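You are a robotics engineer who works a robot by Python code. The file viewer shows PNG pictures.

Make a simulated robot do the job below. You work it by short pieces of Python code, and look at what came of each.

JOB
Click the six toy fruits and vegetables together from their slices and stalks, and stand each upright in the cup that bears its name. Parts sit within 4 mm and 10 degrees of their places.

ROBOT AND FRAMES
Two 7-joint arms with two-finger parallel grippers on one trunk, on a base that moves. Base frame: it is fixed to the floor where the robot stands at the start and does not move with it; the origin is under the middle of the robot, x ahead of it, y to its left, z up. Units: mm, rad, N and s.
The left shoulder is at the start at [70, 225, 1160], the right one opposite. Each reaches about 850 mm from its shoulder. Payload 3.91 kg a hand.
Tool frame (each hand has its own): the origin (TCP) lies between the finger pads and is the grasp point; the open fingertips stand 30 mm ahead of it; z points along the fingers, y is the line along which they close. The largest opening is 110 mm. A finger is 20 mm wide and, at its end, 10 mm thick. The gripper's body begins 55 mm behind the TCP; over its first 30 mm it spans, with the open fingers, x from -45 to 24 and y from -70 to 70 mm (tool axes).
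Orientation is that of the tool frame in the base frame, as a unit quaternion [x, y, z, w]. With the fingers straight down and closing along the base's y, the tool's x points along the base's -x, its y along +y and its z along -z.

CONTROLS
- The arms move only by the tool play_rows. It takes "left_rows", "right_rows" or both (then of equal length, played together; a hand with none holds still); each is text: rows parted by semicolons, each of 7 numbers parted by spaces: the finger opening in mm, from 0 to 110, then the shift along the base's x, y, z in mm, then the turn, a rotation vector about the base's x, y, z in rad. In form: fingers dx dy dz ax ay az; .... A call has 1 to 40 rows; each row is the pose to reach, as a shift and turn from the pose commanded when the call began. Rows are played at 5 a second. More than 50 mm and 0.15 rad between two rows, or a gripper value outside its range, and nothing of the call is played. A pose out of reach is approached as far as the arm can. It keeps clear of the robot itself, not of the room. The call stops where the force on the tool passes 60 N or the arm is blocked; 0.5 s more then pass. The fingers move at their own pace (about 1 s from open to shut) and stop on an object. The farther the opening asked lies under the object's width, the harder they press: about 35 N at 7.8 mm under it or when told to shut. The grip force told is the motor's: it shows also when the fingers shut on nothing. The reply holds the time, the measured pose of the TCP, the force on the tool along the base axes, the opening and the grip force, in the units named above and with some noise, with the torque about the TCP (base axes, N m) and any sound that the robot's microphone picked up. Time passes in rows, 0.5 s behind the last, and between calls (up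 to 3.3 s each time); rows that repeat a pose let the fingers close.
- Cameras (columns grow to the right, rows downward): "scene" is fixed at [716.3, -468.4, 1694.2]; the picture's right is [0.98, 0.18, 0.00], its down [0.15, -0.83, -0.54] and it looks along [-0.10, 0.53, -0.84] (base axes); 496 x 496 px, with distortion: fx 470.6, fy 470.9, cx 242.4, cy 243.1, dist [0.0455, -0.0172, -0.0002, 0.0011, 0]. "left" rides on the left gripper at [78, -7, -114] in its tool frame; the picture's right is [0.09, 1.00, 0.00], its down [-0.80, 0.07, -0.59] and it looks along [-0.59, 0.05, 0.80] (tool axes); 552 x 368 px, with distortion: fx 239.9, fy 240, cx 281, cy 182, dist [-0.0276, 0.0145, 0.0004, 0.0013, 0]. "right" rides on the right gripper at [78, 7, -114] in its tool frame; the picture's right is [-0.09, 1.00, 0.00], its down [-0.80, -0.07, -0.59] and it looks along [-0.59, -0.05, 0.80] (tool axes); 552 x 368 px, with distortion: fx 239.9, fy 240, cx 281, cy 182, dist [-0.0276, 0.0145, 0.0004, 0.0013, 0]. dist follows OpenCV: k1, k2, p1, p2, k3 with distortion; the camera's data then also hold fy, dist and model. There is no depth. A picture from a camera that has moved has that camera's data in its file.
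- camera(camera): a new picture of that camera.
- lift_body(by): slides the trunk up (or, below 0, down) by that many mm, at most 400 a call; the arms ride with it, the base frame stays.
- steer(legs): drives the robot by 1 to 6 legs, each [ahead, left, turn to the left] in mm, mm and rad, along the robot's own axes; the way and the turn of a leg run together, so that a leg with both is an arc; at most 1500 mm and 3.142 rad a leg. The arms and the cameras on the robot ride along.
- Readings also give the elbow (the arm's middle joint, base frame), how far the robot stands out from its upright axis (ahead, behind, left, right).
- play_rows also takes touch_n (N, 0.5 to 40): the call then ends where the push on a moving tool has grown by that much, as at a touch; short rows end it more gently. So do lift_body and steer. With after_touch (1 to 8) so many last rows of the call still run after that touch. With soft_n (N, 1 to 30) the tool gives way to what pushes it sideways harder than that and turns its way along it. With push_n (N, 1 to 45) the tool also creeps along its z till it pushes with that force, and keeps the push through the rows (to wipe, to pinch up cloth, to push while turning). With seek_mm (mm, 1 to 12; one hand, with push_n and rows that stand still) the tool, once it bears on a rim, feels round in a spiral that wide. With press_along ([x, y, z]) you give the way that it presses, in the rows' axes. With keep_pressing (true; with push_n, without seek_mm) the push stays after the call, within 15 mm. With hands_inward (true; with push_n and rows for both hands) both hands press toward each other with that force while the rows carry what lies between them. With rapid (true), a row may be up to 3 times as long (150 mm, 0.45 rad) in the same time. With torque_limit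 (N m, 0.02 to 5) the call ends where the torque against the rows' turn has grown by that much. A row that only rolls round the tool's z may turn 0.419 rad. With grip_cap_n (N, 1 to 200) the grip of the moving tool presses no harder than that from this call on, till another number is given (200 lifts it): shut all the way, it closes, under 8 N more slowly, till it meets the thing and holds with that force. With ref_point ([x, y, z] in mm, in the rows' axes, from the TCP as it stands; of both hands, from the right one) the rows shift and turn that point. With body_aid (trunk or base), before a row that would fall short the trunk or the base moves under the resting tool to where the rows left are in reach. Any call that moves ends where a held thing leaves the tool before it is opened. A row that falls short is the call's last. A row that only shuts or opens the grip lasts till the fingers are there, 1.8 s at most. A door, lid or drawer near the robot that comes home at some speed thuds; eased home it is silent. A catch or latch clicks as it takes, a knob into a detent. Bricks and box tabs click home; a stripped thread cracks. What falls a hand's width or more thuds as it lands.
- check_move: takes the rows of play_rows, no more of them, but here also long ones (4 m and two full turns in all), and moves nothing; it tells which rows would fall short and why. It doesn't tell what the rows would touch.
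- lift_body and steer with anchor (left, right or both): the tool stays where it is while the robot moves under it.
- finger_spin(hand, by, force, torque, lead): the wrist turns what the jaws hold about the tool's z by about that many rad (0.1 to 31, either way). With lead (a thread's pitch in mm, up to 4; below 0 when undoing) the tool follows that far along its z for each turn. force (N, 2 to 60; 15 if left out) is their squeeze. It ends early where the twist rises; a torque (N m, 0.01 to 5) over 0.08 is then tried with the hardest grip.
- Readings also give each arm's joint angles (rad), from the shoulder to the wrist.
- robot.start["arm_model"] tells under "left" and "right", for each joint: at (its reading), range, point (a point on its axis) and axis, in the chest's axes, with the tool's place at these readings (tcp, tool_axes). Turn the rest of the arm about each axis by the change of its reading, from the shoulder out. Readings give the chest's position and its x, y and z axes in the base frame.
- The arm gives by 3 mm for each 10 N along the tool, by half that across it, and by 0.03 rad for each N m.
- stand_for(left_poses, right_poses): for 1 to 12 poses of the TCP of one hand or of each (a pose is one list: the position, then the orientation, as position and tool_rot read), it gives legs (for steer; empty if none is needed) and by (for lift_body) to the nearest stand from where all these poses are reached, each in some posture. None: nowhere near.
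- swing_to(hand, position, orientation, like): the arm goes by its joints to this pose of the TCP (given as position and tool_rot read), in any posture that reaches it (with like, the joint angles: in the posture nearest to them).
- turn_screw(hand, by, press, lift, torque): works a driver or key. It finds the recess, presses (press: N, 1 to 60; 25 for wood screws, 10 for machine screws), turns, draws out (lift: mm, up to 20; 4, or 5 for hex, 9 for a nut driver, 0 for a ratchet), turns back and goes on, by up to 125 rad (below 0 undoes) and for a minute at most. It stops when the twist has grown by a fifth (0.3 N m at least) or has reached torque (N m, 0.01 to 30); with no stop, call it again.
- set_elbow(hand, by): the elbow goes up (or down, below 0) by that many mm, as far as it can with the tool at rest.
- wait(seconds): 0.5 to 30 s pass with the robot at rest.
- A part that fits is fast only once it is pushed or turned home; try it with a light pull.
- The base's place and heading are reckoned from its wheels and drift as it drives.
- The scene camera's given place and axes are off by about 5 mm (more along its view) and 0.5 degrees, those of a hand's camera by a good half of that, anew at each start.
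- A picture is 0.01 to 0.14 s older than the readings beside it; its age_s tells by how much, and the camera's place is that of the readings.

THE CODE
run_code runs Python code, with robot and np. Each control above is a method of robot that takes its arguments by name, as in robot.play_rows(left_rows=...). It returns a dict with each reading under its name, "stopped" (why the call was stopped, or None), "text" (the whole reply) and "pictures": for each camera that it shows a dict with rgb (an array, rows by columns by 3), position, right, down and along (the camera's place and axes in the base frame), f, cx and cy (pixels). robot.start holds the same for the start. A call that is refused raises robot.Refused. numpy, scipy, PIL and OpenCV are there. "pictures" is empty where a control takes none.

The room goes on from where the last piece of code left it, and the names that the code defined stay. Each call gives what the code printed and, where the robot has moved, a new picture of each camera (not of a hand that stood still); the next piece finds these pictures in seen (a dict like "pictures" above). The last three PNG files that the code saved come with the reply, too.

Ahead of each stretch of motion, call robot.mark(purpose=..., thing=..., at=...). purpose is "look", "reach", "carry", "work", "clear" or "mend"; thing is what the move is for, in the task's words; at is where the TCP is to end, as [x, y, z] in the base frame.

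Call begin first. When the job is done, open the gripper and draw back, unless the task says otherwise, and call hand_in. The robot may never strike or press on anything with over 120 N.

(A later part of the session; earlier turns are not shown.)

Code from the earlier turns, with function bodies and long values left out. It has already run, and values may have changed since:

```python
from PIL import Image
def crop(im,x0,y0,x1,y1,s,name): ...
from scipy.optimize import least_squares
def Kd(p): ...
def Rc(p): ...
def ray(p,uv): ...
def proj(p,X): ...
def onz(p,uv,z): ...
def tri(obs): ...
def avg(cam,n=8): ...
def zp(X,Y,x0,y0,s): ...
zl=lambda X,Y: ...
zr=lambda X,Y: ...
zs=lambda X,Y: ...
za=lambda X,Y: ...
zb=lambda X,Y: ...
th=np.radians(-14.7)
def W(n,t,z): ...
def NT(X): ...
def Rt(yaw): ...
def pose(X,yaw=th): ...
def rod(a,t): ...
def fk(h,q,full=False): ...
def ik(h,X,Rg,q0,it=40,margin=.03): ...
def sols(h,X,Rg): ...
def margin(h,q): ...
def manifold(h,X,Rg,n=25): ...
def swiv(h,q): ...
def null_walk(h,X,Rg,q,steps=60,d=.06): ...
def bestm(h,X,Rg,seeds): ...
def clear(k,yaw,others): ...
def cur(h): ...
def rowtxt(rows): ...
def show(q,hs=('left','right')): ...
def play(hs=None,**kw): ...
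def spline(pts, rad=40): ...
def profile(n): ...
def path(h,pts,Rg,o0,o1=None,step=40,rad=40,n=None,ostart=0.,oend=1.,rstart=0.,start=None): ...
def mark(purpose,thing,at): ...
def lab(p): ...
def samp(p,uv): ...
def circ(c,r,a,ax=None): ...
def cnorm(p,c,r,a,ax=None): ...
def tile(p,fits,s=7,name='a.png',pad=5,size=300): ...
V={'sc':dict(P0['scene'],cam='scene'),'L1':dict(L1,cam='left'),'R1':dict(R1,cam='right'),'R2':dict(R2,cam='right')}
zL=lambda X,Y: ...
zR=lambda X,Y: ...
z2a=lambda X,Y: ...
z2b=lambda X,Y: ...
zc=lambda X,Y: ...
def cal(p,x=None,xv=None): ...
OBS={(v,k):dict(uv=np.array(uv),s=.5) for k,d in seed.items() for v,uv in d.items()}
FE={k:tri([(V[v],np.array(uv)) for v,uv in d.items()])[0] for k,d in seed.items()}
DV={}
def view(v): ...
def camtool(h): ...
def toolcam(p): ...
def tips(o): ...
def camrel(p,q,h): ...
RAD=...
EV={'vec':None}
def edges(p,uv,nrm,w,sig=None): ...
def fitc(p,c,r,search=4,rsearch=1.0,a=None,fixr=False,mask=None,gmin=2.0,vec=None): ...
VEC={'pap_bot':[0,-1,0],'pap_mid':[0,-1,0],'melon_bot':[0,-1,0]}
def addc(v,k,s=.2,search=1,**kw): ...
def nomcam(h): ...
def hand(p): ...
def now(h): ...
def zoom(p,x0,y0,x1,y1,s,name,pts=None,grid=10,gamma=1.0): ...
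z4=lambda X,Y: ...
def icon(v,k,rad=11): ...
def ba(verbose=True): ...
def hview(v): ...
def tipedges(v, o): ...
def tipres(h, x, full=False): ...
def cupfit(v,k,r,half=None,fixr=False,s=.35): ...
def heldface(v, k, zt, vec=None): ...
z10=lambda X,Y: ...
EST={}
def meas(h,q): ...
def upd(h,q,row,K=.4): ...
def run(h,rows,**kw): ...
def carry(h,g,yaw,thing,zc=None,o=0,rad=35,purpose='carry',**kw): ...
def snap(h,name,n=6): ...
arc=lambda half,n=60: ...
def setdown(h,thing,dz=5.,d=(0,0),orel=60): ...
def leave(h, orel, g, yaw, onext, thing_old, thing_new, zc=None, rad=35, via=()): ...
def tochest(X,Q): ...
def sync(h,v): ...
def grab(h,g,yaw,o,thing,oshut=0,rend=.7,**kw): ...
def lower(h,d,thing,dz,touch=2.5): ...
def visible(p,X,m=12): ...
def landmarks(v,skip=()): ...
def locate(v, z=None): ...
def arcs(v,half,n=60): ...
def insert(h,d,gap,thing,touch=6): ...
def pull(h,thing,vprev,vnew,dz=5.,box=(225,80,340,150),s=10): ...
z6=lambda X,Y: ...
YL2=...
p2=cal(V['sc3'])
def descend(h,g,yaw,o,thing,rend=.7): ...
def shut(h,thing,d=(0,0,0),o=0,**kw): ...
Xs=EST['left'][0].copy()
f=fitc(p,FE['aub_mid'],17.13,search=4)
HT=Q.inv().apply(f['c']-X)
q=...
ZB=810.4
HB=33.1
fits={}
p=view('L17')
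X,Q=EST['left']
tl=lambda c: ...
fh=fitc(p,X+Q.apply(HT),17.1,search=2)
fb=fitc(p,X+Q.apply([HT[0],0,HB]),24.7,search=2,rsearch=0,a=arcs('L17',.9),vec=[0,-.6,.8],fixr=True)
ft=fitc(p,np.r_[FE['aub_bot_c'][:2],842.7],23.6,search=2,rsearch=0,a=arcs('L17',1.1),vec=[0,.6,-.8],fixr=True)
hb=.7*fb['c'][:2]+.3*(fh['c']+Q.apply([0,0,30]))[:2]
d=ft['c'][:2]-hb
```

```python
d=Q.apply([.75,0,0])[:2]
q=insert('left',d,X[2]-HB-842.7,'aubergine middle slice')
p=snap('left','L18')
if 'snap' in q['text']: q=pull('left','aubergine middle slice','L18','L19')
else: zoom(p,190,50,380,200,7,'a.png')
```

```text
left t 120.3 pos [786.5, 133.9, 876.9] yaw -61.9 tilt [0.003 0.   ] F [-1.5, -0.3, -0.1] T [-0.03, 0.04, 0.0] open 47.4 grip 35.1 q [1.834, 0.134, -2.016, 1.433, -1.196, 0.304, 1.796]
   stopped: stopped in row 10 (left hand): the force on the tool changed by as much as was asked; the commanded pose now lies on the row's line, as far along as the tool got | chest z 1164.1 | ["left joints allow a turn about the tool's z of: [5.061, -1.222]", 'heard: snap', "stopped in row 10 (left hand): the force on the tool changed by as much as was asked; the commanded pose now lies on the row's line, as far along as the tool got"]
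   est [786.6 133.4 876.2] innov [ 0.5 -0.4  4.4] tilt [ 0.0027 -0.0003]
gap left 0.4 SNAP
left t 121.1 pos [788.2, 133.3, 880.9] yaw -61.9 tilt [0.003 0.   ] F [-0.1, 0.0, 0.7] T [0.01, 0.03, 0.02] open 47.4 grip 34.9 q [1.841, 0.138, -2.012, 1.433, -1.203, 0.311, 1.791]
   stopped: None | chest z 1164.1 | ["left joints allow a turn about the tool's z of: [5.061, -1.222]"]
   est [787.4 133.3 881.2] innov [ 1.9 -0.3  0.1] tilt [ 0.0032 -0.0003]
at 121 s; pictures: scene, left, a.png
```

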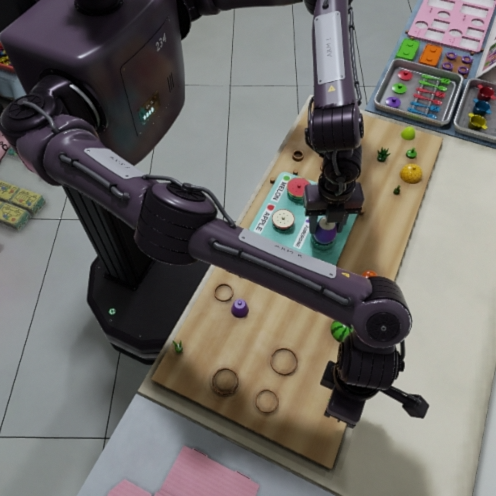

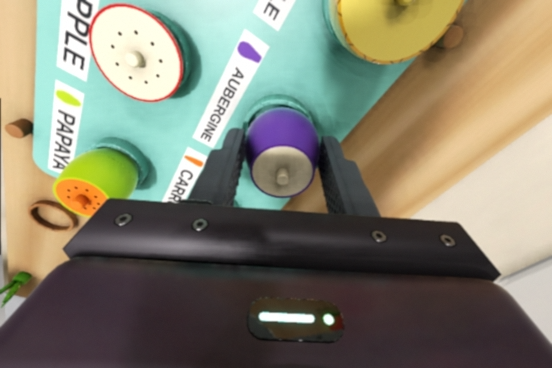

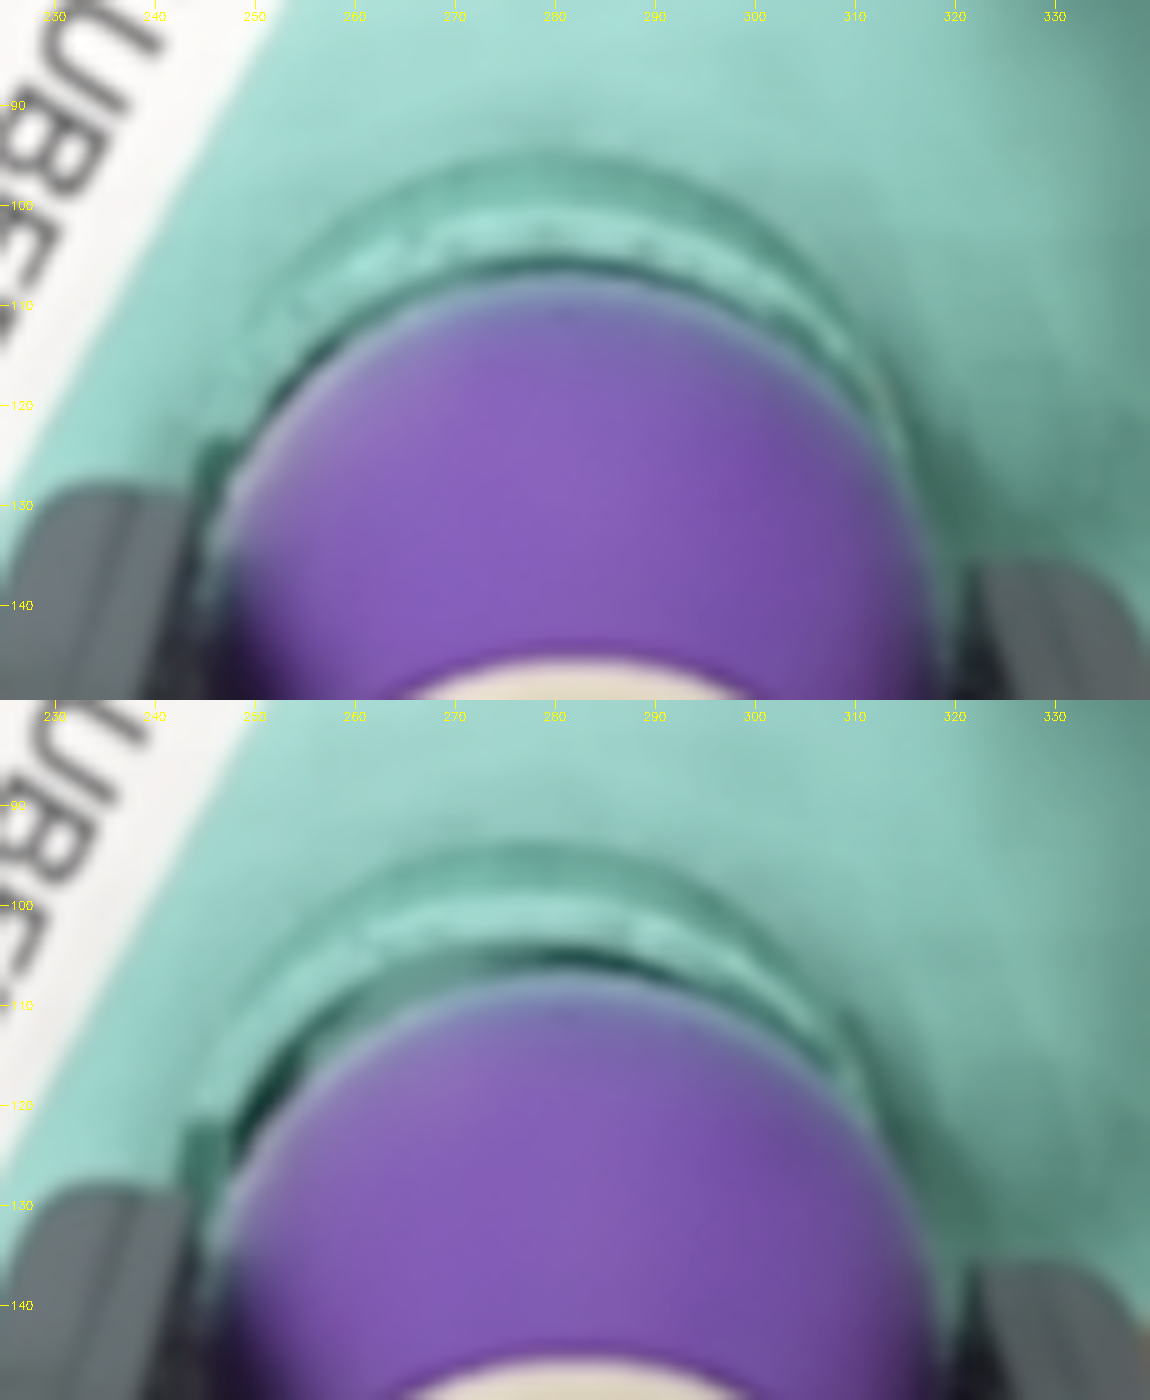

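```python
def silfit(obs,c,prof,fitshape=None,vec=None,rounds=(3,2,1.2),gmin=2.5,mask=None):
    # fit the place (and some shape numbers) of an upright convex body of revolution to its outline in several views
    c=np.array(c,float);sh=np.array(fitshape if fitshape is not None else [],float);ph=np.linspace(0,2*np.pi,72,endpoint=False);N=np.c_[np.cos(ph),np.sin(ph)];aa=np.linspace(0,2*np.pi,120,endpoint=False)
    def outline(p,c,sh):
        zr=prof(sh);P=np.vstack([circ(c+[0,0,z],r_,aa) for z,r_ in zr]);uv=proj(p,P);s=uv@N.T;return uv[s.argmax(0)],s.max(0)
    for w in rounds:
        E=[]
        for p in obs:
            uv,_=outline(p,c,sh);EV['vec']=vec;e,g=edges(p,uv,N,w,sig=w*1.2);EV['vec']=None;ok=g>gmin
            if mask: ok&=mask(p,e)
            E.append((e,ok))
        f=lambda x:np.concatenate([(np.sum(e*N,1)-outline(p,np.r_[x[:2],c[2]],x[2:])[1])[ok] for p,(e,ok) in zip(obs,E)])
        s=least_squares(f,np.r_[c[:2],sh],loss='cauchy',f_scale=.3,diff_step=1e-4);c[:2]=s.x[:2];sh=s.x[2:]
    out={i:(p,dict(e=e[ok],curve=outline(p,c,sh)[0])) for i,(p,(e,ok)) in enumerate(zip(obs,E))}
    return c,sh,np.median(np.abs(s.fun)),out
def dome(sh):
    Rr,hh,pw=sh;t=np.linspace(0,np.pi/2,16);return [(hh*np.sin(a)**(2/pw),max(Rr*np.cos(a),0)**1 if False else Rr*max(np.cos(a),0)**(2/pw)) for a in t]
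sv=view('sc')
c,sh,res,out=silfit([view('L2'),view('L6'),sv],np.r_[onz(sv,za(492,347),ZB+4)[:2],ZB],dome,[25,22,2.2],vec=[0,-1,0]);print(c,sh,res)
FE['apple_top']=c;SH={'apple_top':sh};tile(None,out,name='b.png')
assert res<.3
q=setdown('left','aubergine middle slice',5.,EST['left'][1].apply([0,-.8,0])[:2])
FE['aub_mid_c']=np.r_[(EST['left'][0]+EST['left'][1].apply([-2.7,0,0]))[:2],842.7+29.7]
YL3=th+np.radians(-45)
q=leave('left',62,np.r_[c[:2],905],YL3,66,'aubergine middle slice','apple top half',zc=928)
p=snap('left','L20');zoom(p,150,0,450,210,5,'a.png')
```

```text
code68:18: RuntimeWarning: divide by zero encountered in scalar power
  Rr,hh,pw=sh;t=np.linspace(0,np.pi/2,16);return [(hh*np.sin(a)**(2/pw),max(Rr*np.cos(a),0)**1 if False else Rr*max(np.cos(a),0)**(2/pw)) for a in t]
[830.58491016 417.13248837 810.4       ] [24.13666211 22.87116243  3.56078946] 0.1261826305442071
left t 121.7 pos [786.3, 133.3, 875.6] yaw -61.9 tilt [ 0.004 -0.001] F [-1.6, 0.0, 0.9] T [0.05, -0.01, -0.01] open 47.4 grip 34.2 q [1.833, 0.134, -2.014, 1.433, -1.197, 0.302, 1.794]
   stopped: None | chest z 1164.2 | ["left joints allow a turn about the tool's z of: [5.061, -1.222]"]
   est [786.9 132.9 876.3] innov [ 0.8 -0.5  0.1] tilt [ 0.0039 -0.0005]
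left t 122.4 pos [786.4, 134.7, 875.7] yaw -61.9 tilt [ 0.004 -0.001] F [0.6, 0.2, -0.1] T [0.0, 0.0, -0.02] open 62.3 grip 0.1 q [1.831, 0.136, -2.014, 1.435, -1.199, 0.3, 1.794]
   stopped: None | chest z 1164.1 | ["left joints allow a turn about the tool's z of: [5.061, -1.222]"]
   est [787.  133.3 876. ] innov [ 0.2  1.2 -0.5] tilt [ 0.0037 -0.0005]
aim [830.6 417.1 905. ]
left t 125.8 pos [829.8, 416.4, 904.6] yaw -45.0 tilt [ 0.001 -0.003] F [0.2, 0.1, 0.6] T [-0.03, -0.01, -0.01] open 66.5 grip 0.1 q [2.096, 0.922, -2.253, 1.813, -1.248, 0.236, 1.614]
   stopped: None | chest z 1163.1 | ["left joints allow a turn about the tool's z of: [4.712, -1.396]"]
   est [830.4 416.9 904.5] innov [-0.6 -0.7 -1.3] tilt [ 0.0005 -0.0013]
at 126 s; pictures: scene, left, b.png, a.png
```

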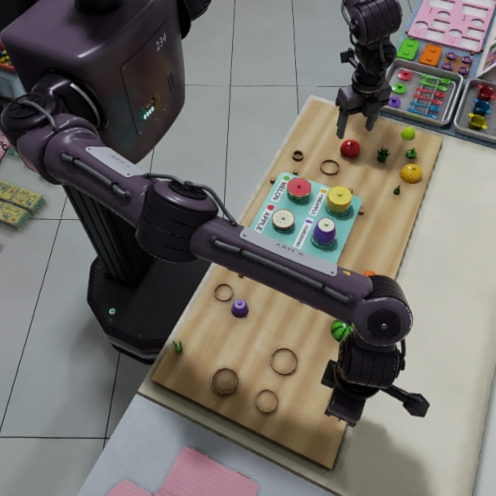

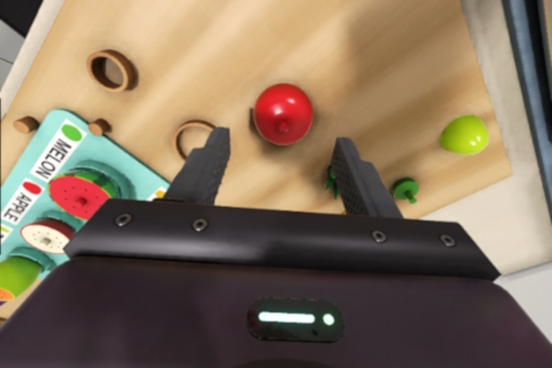

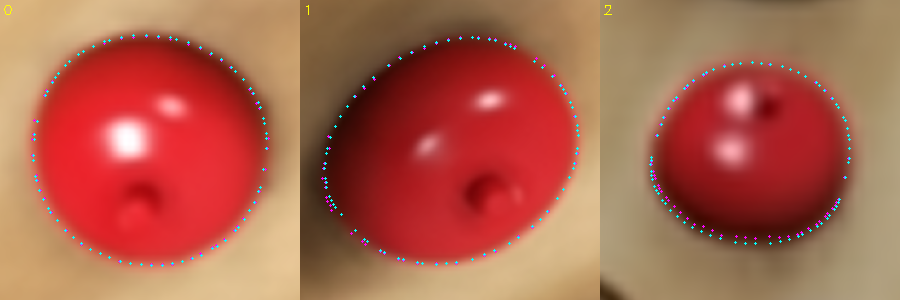

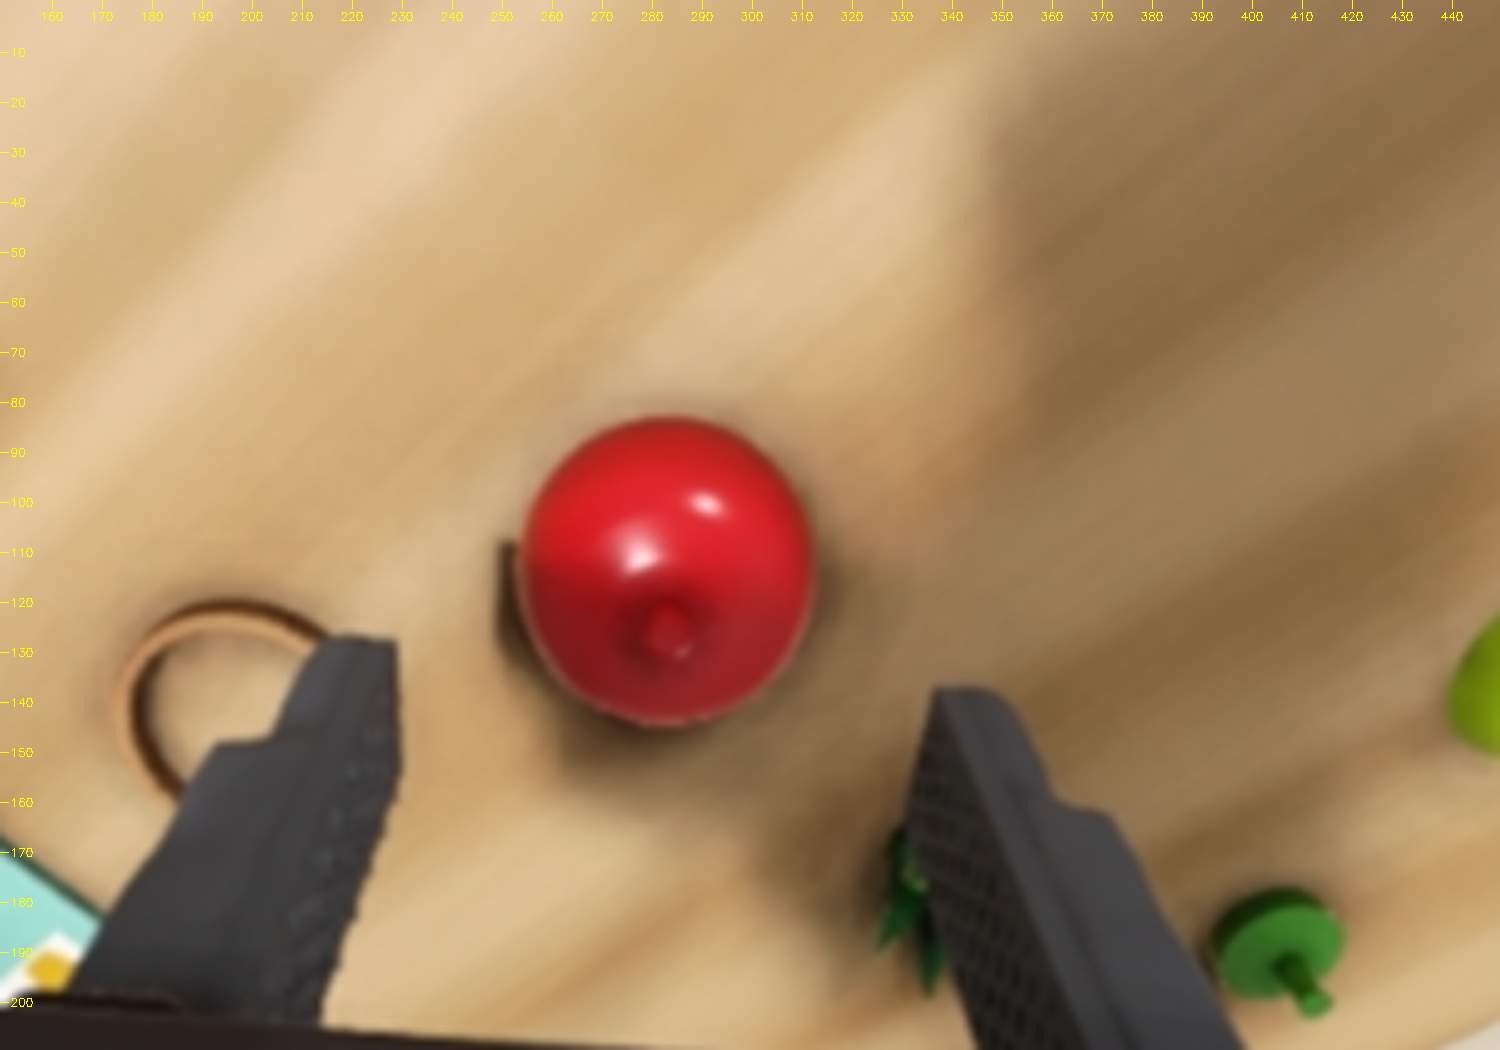

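```python
fits={}
for k in ['d5','d6']: addc('L20',k,s=.35,search=3)
icon('L20','i_melon',13);addc('L20','melon_bot_c',search=3,mask=lambda e:e[:,0]<95);locate('L20');sync('left','L20')
def dome(sh):
    Rr,hh,pw=sh;t=np.linspace(0,np.pi/2,16);pw=max(pw,1.);return [(hh*np.sin(a)**(2/pw),Rr*max(np.cos(a),0)**(2/pw)) for a in t]
c,sh,res,out=silfit([view('L20'),view('L6'),view('L2')],FE['apple_top'],dome,SH['apple_top'],vec=[.3,-.95,0]);print(c,sh,res);FE['apple_top']=c;SH['apple_top']=sh
p=view('L20');f=fitc(p,c,24.8,search=1,rsearch=.5,a=arcs('L20',1.1),vec=[.7,-.7,0]);print('base',f['c'],f['r'],f['res'])
q=descend('left',np.r_[c[:2],ZB+34.5],YL3,66,'apple top half')
p=snap('left','L21');zoom(p,190,70,380,210,7,'a.png')
for k in ['d6']: addc('L21',k,s=.35,search=4)
f=fitc(p,c,24.8,search=4,rsearch=.5,a=arcs('L21',1.1),vec=[.7,-.7,0]);print('base',f['c'],f['r'],f['res'],EST['left'][1].inv().apply(f['c']-EST['left'][0]))
```

```text
L20 d5 [652.7 278.6 821.9] 5.85 0.05 90
L20 d6 [705.2 313.7 821.9] 5.67 0.05 90
L20 i_melon [685.8 293.  816.1] [1.  1.4]
L20 melon_bot_c [719.  247.6 843.3] 27.63 0.13 54
locate L20 ['d5', 'd6', 'i_melon', 'melon_bot_c'] [-0.32 -0.93 -0.38  1.   -0.4   0.6 ] res [ 0.2 -0.9 -0.3  0.1 -0.3  0.4  0.3  0. ] [829.42 417.53 904.16]
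[830.83652924 417.10109867 810.4       ] [24.66161131 25.0214871   2.77570123] 0.18642292229515256
base [831.05848568 416.99577682 810.4       ] 25.027316174525183 0.04107569007238107
aim [830.8 417.1 844.9]
left t 127.0 pos [830.2, 416.6, 845.6] yaw -45.0 tilt [-0.001 -0.002] F [0.2, -0.5, 0.2] T [0.02, 0.02, 0.0] open 66.5 grip 0.1 q [1.906, 0.915, -2.201, 1.754, -1.175, 0.131, 1.592]
   stopped: None | chest z 1163.4 | ["left joints allow a turn about the tool's z of: [4.712, -1.396]"]
   est [830.9 416.4 845.1] innov [ 0.2 -1.8  0.6] tilt [-0.0003 -0.0008]
L21 d6 [704.8 315.3 821.9] 5.67 0.05 90
base [830.8628008  417.18915505 810.4       ] 24.81870805150703 0.04701056970147079 [ 0.74655453  0.40416102 34.72502082]
at 127 s; pictures: scene, left, a.png
```

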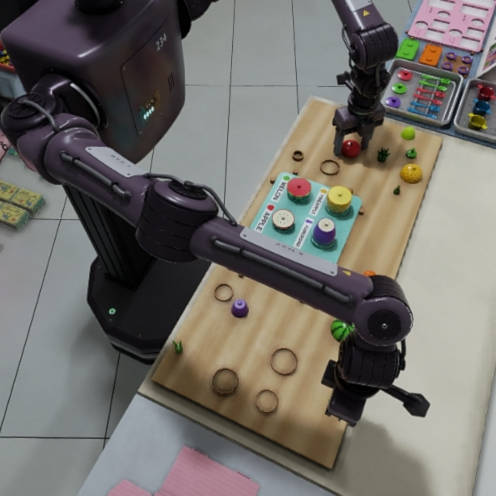

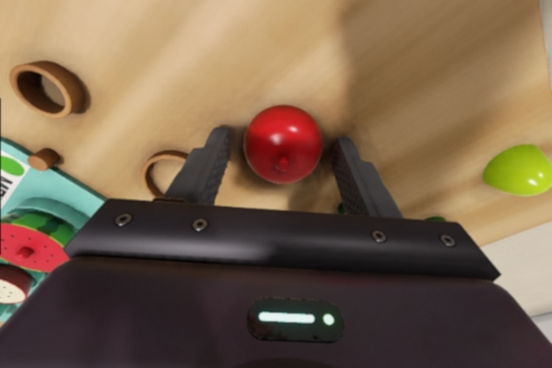

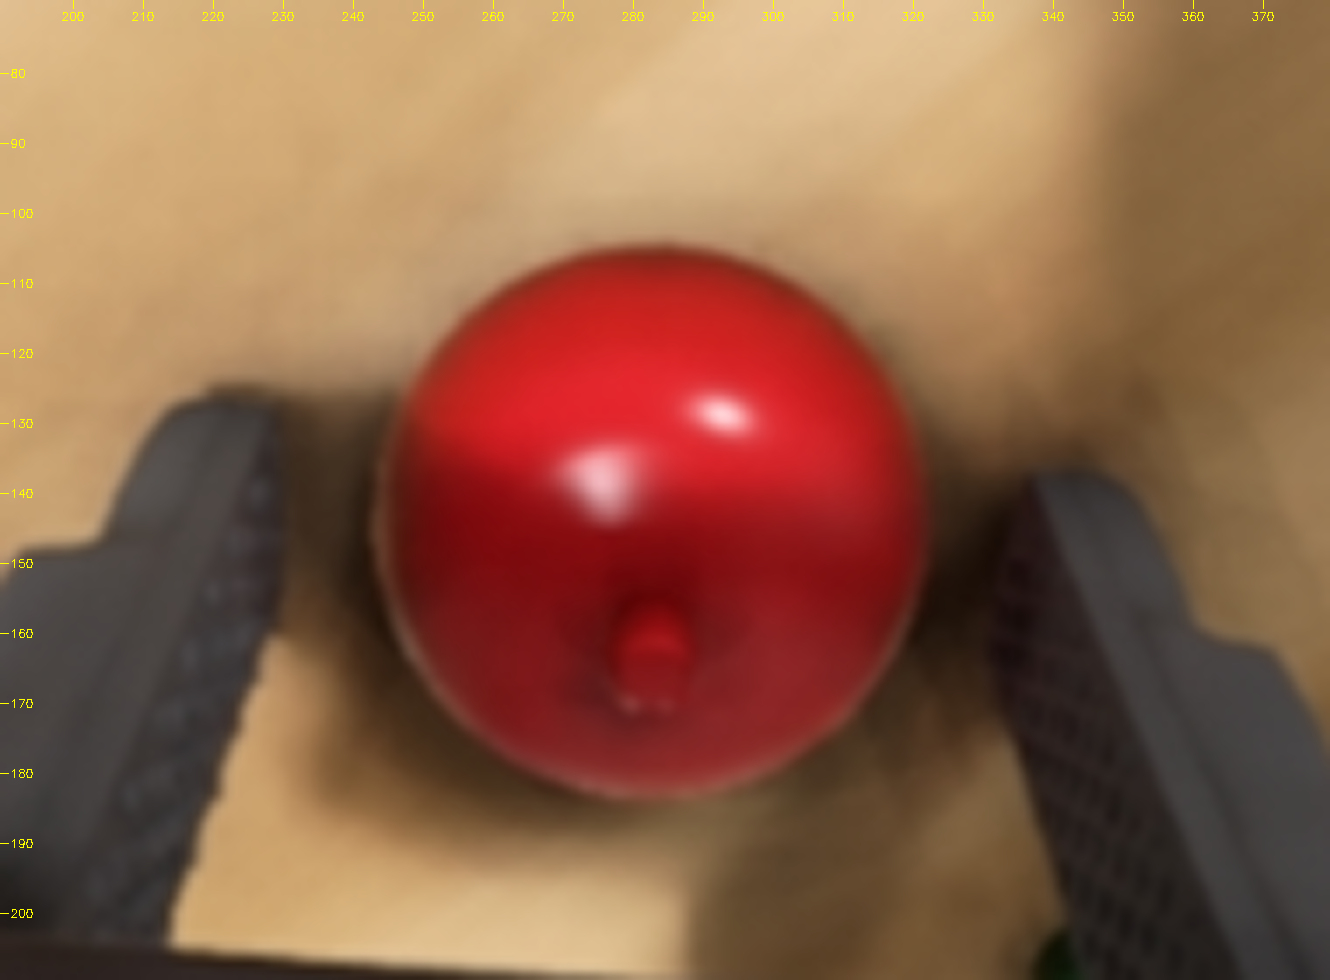

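```python
q=shut('left','apple top half',np.array([0,0,-1.]))
p=snap('left','L22');X,Q=hand(V['L22'])
f=fitc(p,FE['apple_top'],24.85,search=3,rsearch=0,a=arcs('L22',1.),vec=[.7,-.7,0],fixr=True);HT=Q.inv().apply(f['c']-X);HB=HT[2];print('held',f['c'],f['res'],HT)
if q['left_opening']>44 and f['res']<.3:
    g=np.r_[FE['apple_bot_c'][:2],839.0+HB+22]-np.r_[Rt(YL3).apply([HT[0],0,0])[:2],0]
    q=carry('left',g,YL3,'apple top half',zc=925,step=40)
    p=snap('left','L23');zoom(p,190,50,380,200,7,'a.png')
    fits={};landmarks('L23');locate('L23');sync('left','L23');p=view('L23');X,Q=EST['left']
    fb=fitc(p,X+Q.apply(HT),24.85,search=2,rsearch=0,a=arcs('L23',.85),vec=[.5,-.85,0],fixr=True);print('base',tl(fb['c']).round(2),fb['res'])
    ft=fitc(p,np.r_[FE['apple_bot_c'][:2],839.0],23.6,search=2,rsearch=0,a=arcs('L23',1.),vec=[-.3,.95,0],fixr=True);print('target',ft['c'].round(2),tl(ft['c']).round(2),ft['res'],'pred',tl(FE['apple_bot_c']).round(2))
    tile(None,dict(t=(p,ft),b=(p,fb)),name='b.png')
```

```text
left t 128.3 pos [831.1, 416.1, 845.0] yaw -45.1 tilt [-0.003 -0.005] F [-0.8, 0.0, 0.5] T [-0.01, 0.02, 0.03] open 48.5 grip 34.9 q [1.904, 0.913, -2.201, 1.747, -1.175, 0.138, 1.588]
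   stopped: None | chest z 1163.3 | ["left joints allow a turn about the tool's z of: [4.712, -1.396]"]
   est [831.2 416.2 844.4] innov [ 0.8 -0.5  0.7] tilt [-0.0013 -0.002 ]
held [830.43544434 417.37534363 810.4       ] 0.03734340911781285 [1.47317345e+00 5.50692499e-03 3.40233493e+01]
aim [694.6 154.9 895. ]
left t 131.9 pos [696.3, 156.5, 894.0] yaw -45.0 tilt [-0.002  0.001] F [0.1, 0.4, -0.8] T [0.01, -0.01, 0.0] open 48.5 grip 34.8 q [1.934, 0.22, -1.984, 1.831, -1.162, 0.257, 2.381]
   stopped: None | chest z 1164.7 | ["left joints allow a turn about the tool's z of: [5.76, -0.698]"]
   est [695.5 155.5 894.5] innov [ 2.2  1.4 -1.2] tilt [-0.001   0.0005]
L23 i_apple [658.5 198.1 815.4] [-2.6 -0.2]
L23 i_pine [776.4 269.1 815.8] [-1.5 -0.1]
L23 d3 [593.9  65.5 820.7] 5.83 0.12 90
L23 d7 [839.7 279.4 821.1] 5.87 0.11 83
L23 d8 [868.  227.8 821.3] 4.45 0.18 76
  dropped d8
locate L23 ['i_apple', 'i_pine', 'd3', 'd7'] [ 1.75 -0.48  1.32  0.61 -0.4   1.12] res [-0.1 -0.3  1.5 -0.8  0.5  0.3 -2.4  1.2] [697.09 156.18 893.15]
base [ 1.020e+00 -3.000e-02  3.402e+01] 0.09713422859378557
target [693.89 155.93 839.  ] [ 1.31 -2.87 54.15] 0.04669811224663525 pred [ 1.53 -2.73 53.93]
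at 132 s; pictures: scene, left, a.png, b.png
```

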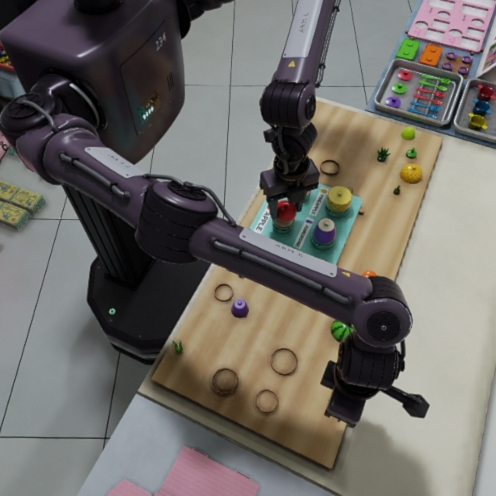

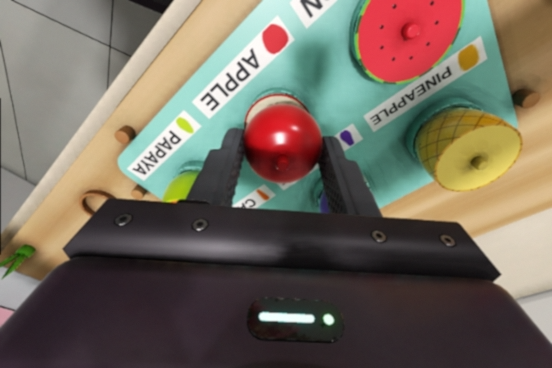

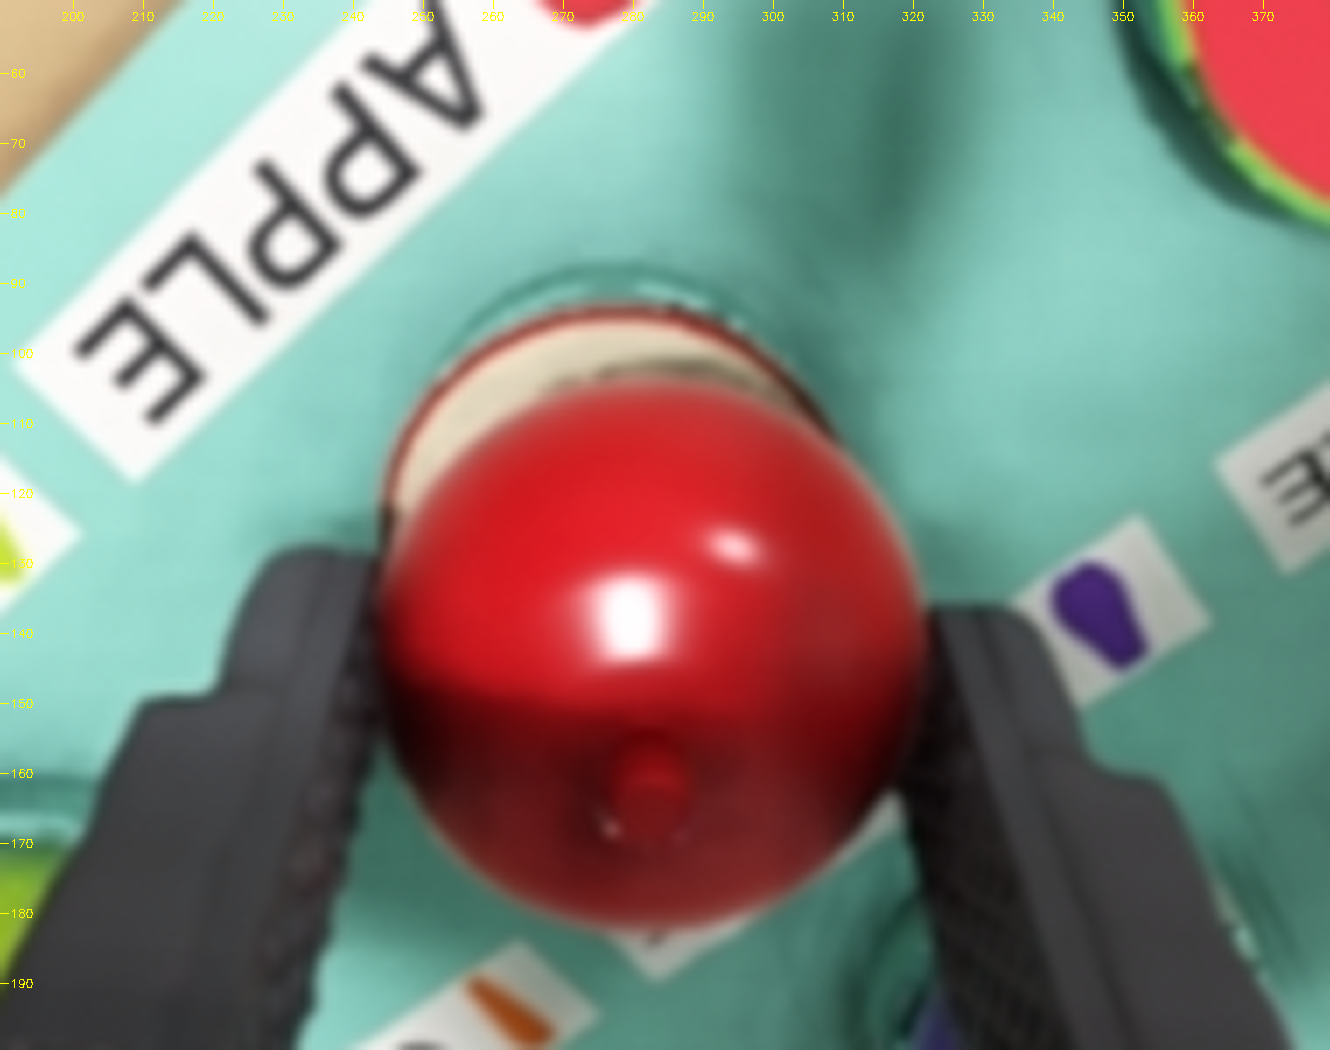

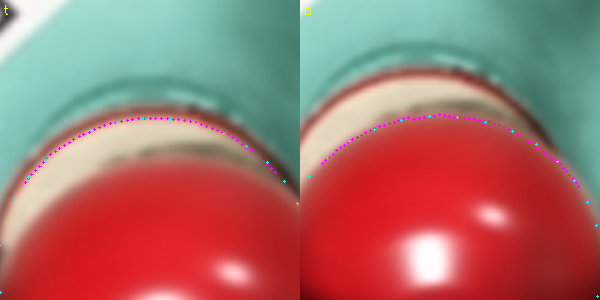

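```python
d=Q.apply([.05,-2.8,0])[:2]
q=insert('left',d,X[2]-HB-839.0,'apple top half')
p=snap('left','L24')
if 'snap' in q['text']: q=pull('left','apple top half','L24','L25')
else: zoom(p,190,50,380,200,7,'a.png')
```

```text
left t 133.9 pos [693.5, 154.0, 880.5] yaw -45.0 tilt [-0.002  0.001] F [0.3, 0.7, 0.5] T [0.02, 0.0, 0.0] open 48.5 grip 35.2 q [1.901, 0.206, -1.993, 1.824, -1.15, 0.225, 2.388]
   stopped: stopped in row 8 (left hand): the force on the tool changed by as much as was asked; the commanded pose now lies on the row's line, as far along as the tool got | chest z 1164.7 | ["left joints allow a turn about the tool's z of: [5.76, -0.698]", "stopped in row 8 (left hand): the force on the tool changed by as much as was asked; the commanded pose now lies on the row's line, as far along as the tool got"]
   est [694.2 154.5 880.3] innov [-1.  -0.7 11.2] tilt [-0.0016  0.0009]
gap left 7.2 no sound
at 134 s; pictures: scene, left, a.png
```

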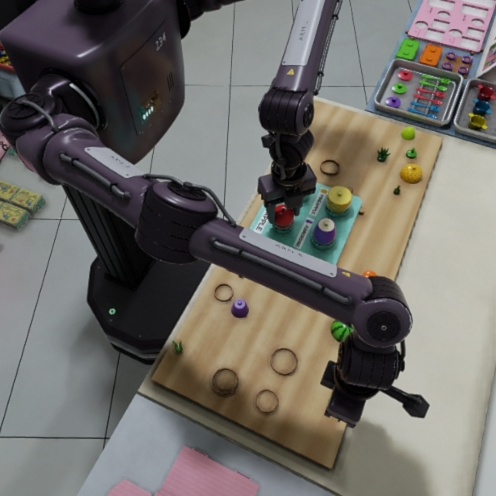

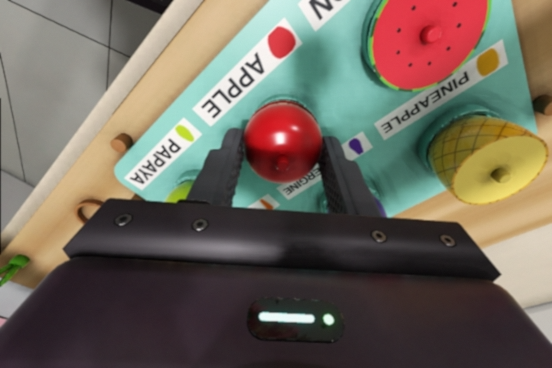

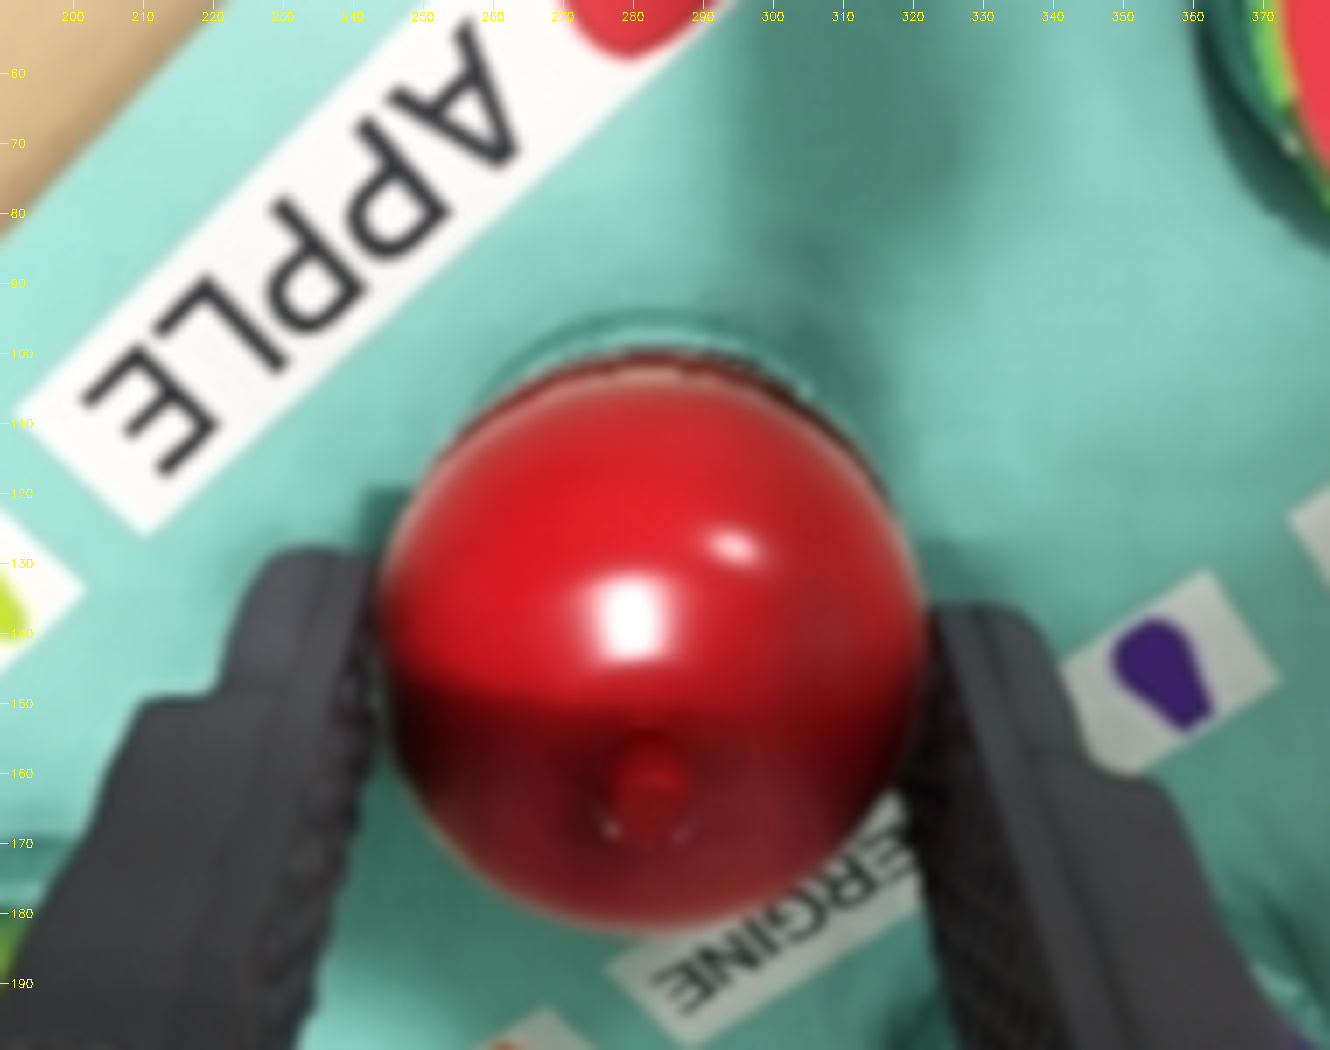

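```python
fits={}
for v in ['L23','L24']:
    for k in ['i_apple','i_pine','i_aub','i_pap']:
        if k=='i_pap' and v=='L23': pass
        icon(v,k,13)
    addc(v,'d3',s=.4,search=4);addc(v,'melon_bot_c',search=4);locate(v)
    p=view(v);X,Q=hview(v)
    ft=fitc(p,np.r_[FE['apple_bot_c'][:2],839.0],23.6,search=1,rsearch=0,a=arcs(v,.8 if v=='L23' else .55),vec=[-.7,.7,0],fixr=True);print('target',ft['c'].round(2),tl(ft['c']).round(2),ft['res'],'pred',tl(FE['apple_bot_c']).round(2));fits[v+'t']=(p,ft)
    fo=fitc(p,np.r_[FE['apple_bot_c'][:2],839.0],25.3,search=1,rsearch=0,a=arcs(v,.9),vec=[.3,-.95,0],fixr=True);print('outer',fo['c'].round(2),tl(fo['c']).round(2),fo['res']);fits[v+'o']=(p,fo)
tile(None,fits,name='b.png')
Image.fromarray(np.vstack([zoom(V[v],235,85,330,135,13,None,gamma=.75) for v in ['L22','L24']])).save('a.png')
```

```text
L23 i_apple [660.  199.  815.4] [0.  0.1]
L23 i_pine [777.3 269.4 815.8] [-0.5  0.2]
L23 i_aub [751.2 175.1 816.2] [-0.6 -0.4]
L23 i_pap [634.5 104.9 815.4] [ 0.2 -0.1]
L23 d3 [595.8  67.5 820.7] 5.78 0.12 90
L23 melon_bot_c [717.8 249.1 843.3] 27.89 0.14 58
locate L23 ['i_apple', 'i_pine', 'd3', 'd7', 'i_aub', 'i_pap', 'melon_bot_c'] [ 1.88 -0.2   1.24  1.08 -0.9   1.3 ] res [-0.4 -1.   1.  -1.7  0.7 -0.2 -2.7  0.3  1.7  0.7 -0.6 -0.2  0.   1. ] [697.22 156.11 893.34]
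target [693.93 155.89 839.  ] [ 1.35 -2.91 54.35] 0.05090614601960598 pred [ 1.62 -2.79 54.13]
outer [694.03 155.7  839.  ] [ 1.14 -2.92 54.35] 0.14337157782949764
L24 i_apple [661.2 199.2 815.4] [1.7 1. ]
L24 i_pine [778.8 269.8 815.8] [1.4 1.1]
L24 i_aub [752.9 175.2 816.2] [1.  0.7]
L24 i_pap [635.4 104.5 815.4] [1.2 0.9]
L24 d3 [596.6  66.8 820.7] 5.88 0.08 86
L24 melon_bot_c [719.3 249.5 843.3] 28.03 0.13 59
locate L24 ['i_apple', 'i_pine', 'i_aub', 'i_pap', 'd3', 'melon_bot_c'] [-1.24 -0.46  0.37  1.25  1.2   0.58] res [-0.3 -0.9  0.8 -1.   1.2  0.4 -0.6 -0.2  0.5 -0.5 -0.7  1.1] [693.2  154.17 879.58]
target [692.58 155.64 839.  ] [ 1.47  0.2  40.59] 0.07012653737980071 pred [ 1.28  1.62 40.37]
outer [692.81 155.28 839.  ] [ 1.04  0.21 40.58] 0.1843854002163538
at 134 s; pictures: b.png, a.png
```

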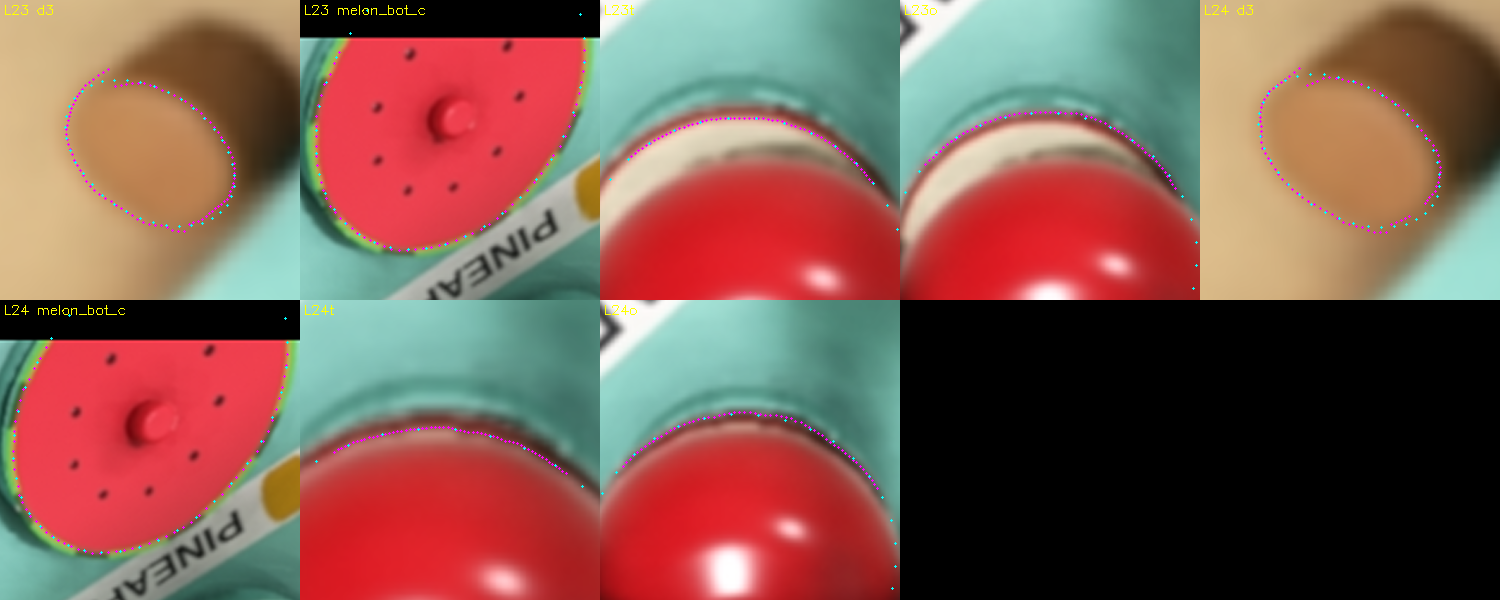

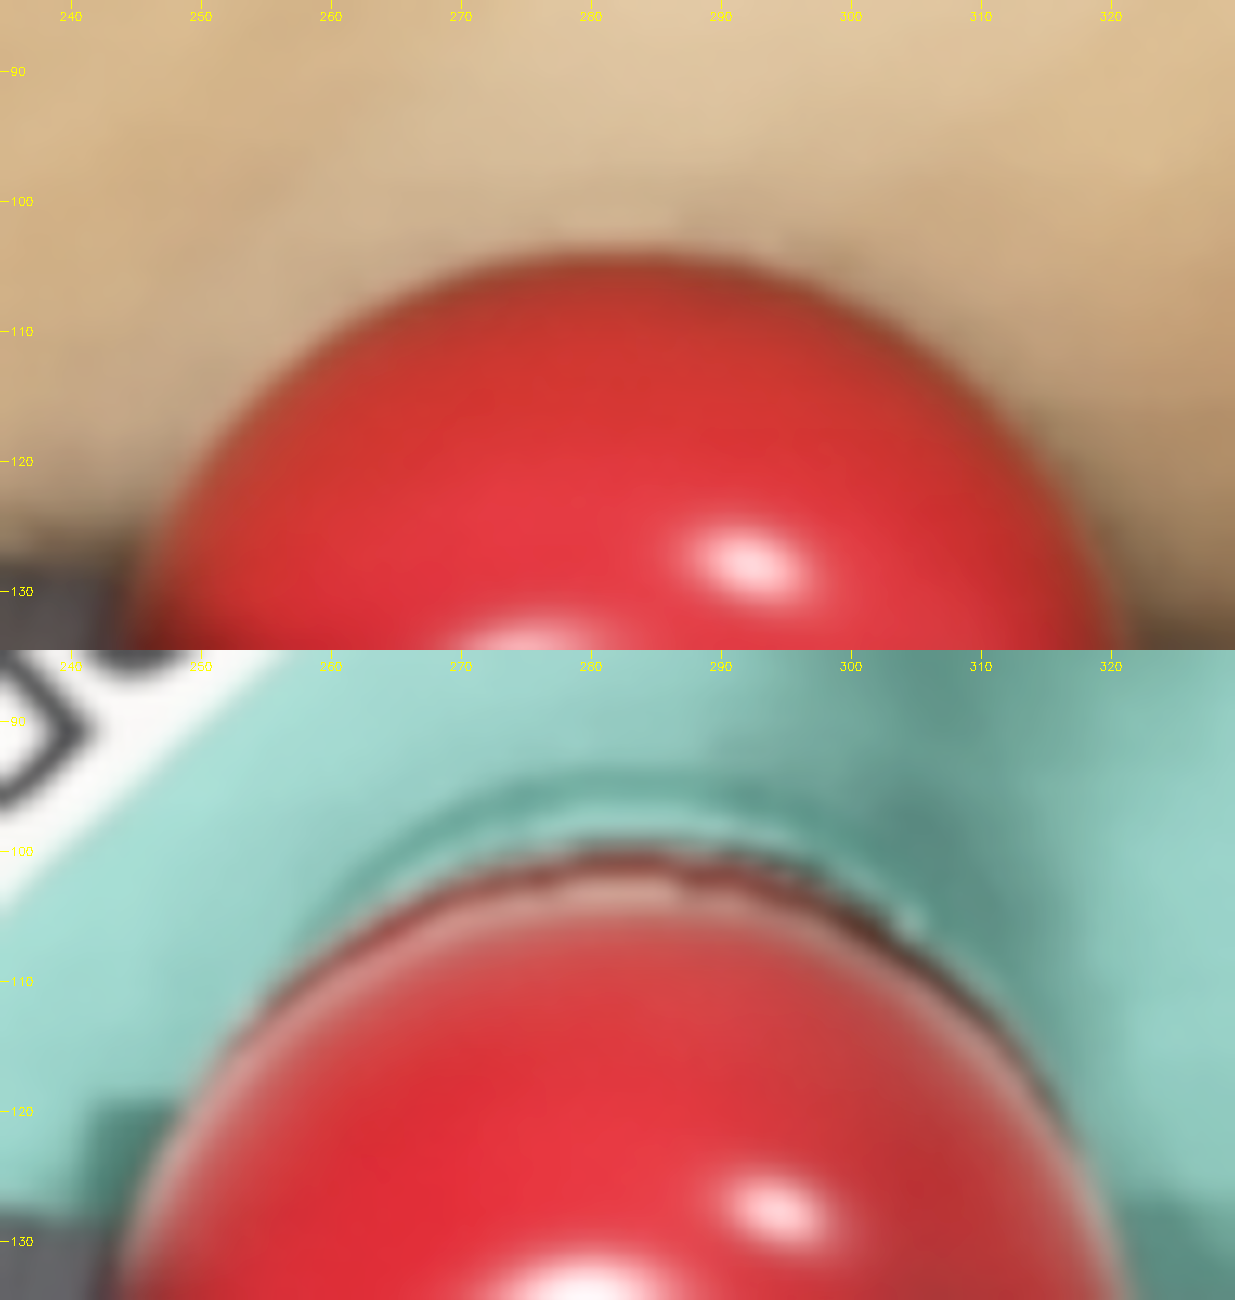

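```python
sync('left','L24');X,Q=EST['left'];d=Q.apply([0,.5,0])[:2]
rows=[[0,*d,-z,0,0,0] for z in (0.3,2,4,6,8,10,12)]
mark('work','apple top half',X+[*d,-6.5])
q=run('left',rows,touch_n=7);print('gap left',EST['left'][0][2]-HB-839)
p=snap('left','L25')
if 'snap' in q['text']: q=pull('left','apple top half','L25','L26')
else: zoom(p,190,50,380,200,7,'a.png')
```

```text
left t 135.9 pos [695.0, 154.5, 873.8] yaw -45.0 tilt [0. 0.] F [0.5, -0.5, -0.1] T [-0.03, -0.01, -0.01] open 48.5 grip 34.8 q [1.887, 0.206, -2.0, 1.819, -1.145, 0.209, 2.381]
   stopped: stopped in row 7 (left hand): the force on the tool changed by as much as was asked; the commanded pose now lies on the row's line, as far along as the tool got | chest z 1164.6 | ["left joints allow a turn about the tool's z of: [5.76, -0.698]", 'heard: snap', "stopped in row 7 (left hand): the force on the tool changed by as much as was asked; the commanded pose now lies on the row's line, as far along as the tool got"]
   est [694.3 154.4 873.4] innov [ 1.5 -0.1  5.8] tilt [-0.0011  0.0015]
gap left 0.39010956068818814
left t 136.7 pos [693.0, 156.3, 878.2] yaw -45.0 tilt [-0.002  0.001] F [-0.1, 0.0, 0.3] T [0.02, 0.03, -0.02] open 48.5 grip 34.9 q [1.894, 0.209, -1.991, 1.824, -1.154, 0.216, 2.386]
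   stopped: None | chest z 1164.7 | ["left joints allow a turn about the tool's z of: [5.76, -0.698]"]
   est [694.  154.6 878.4] innov [-0.7  0.6 -0.2] tilt [-0.0015  0.0016]
at 137 s; pictures: scene, a.png
```

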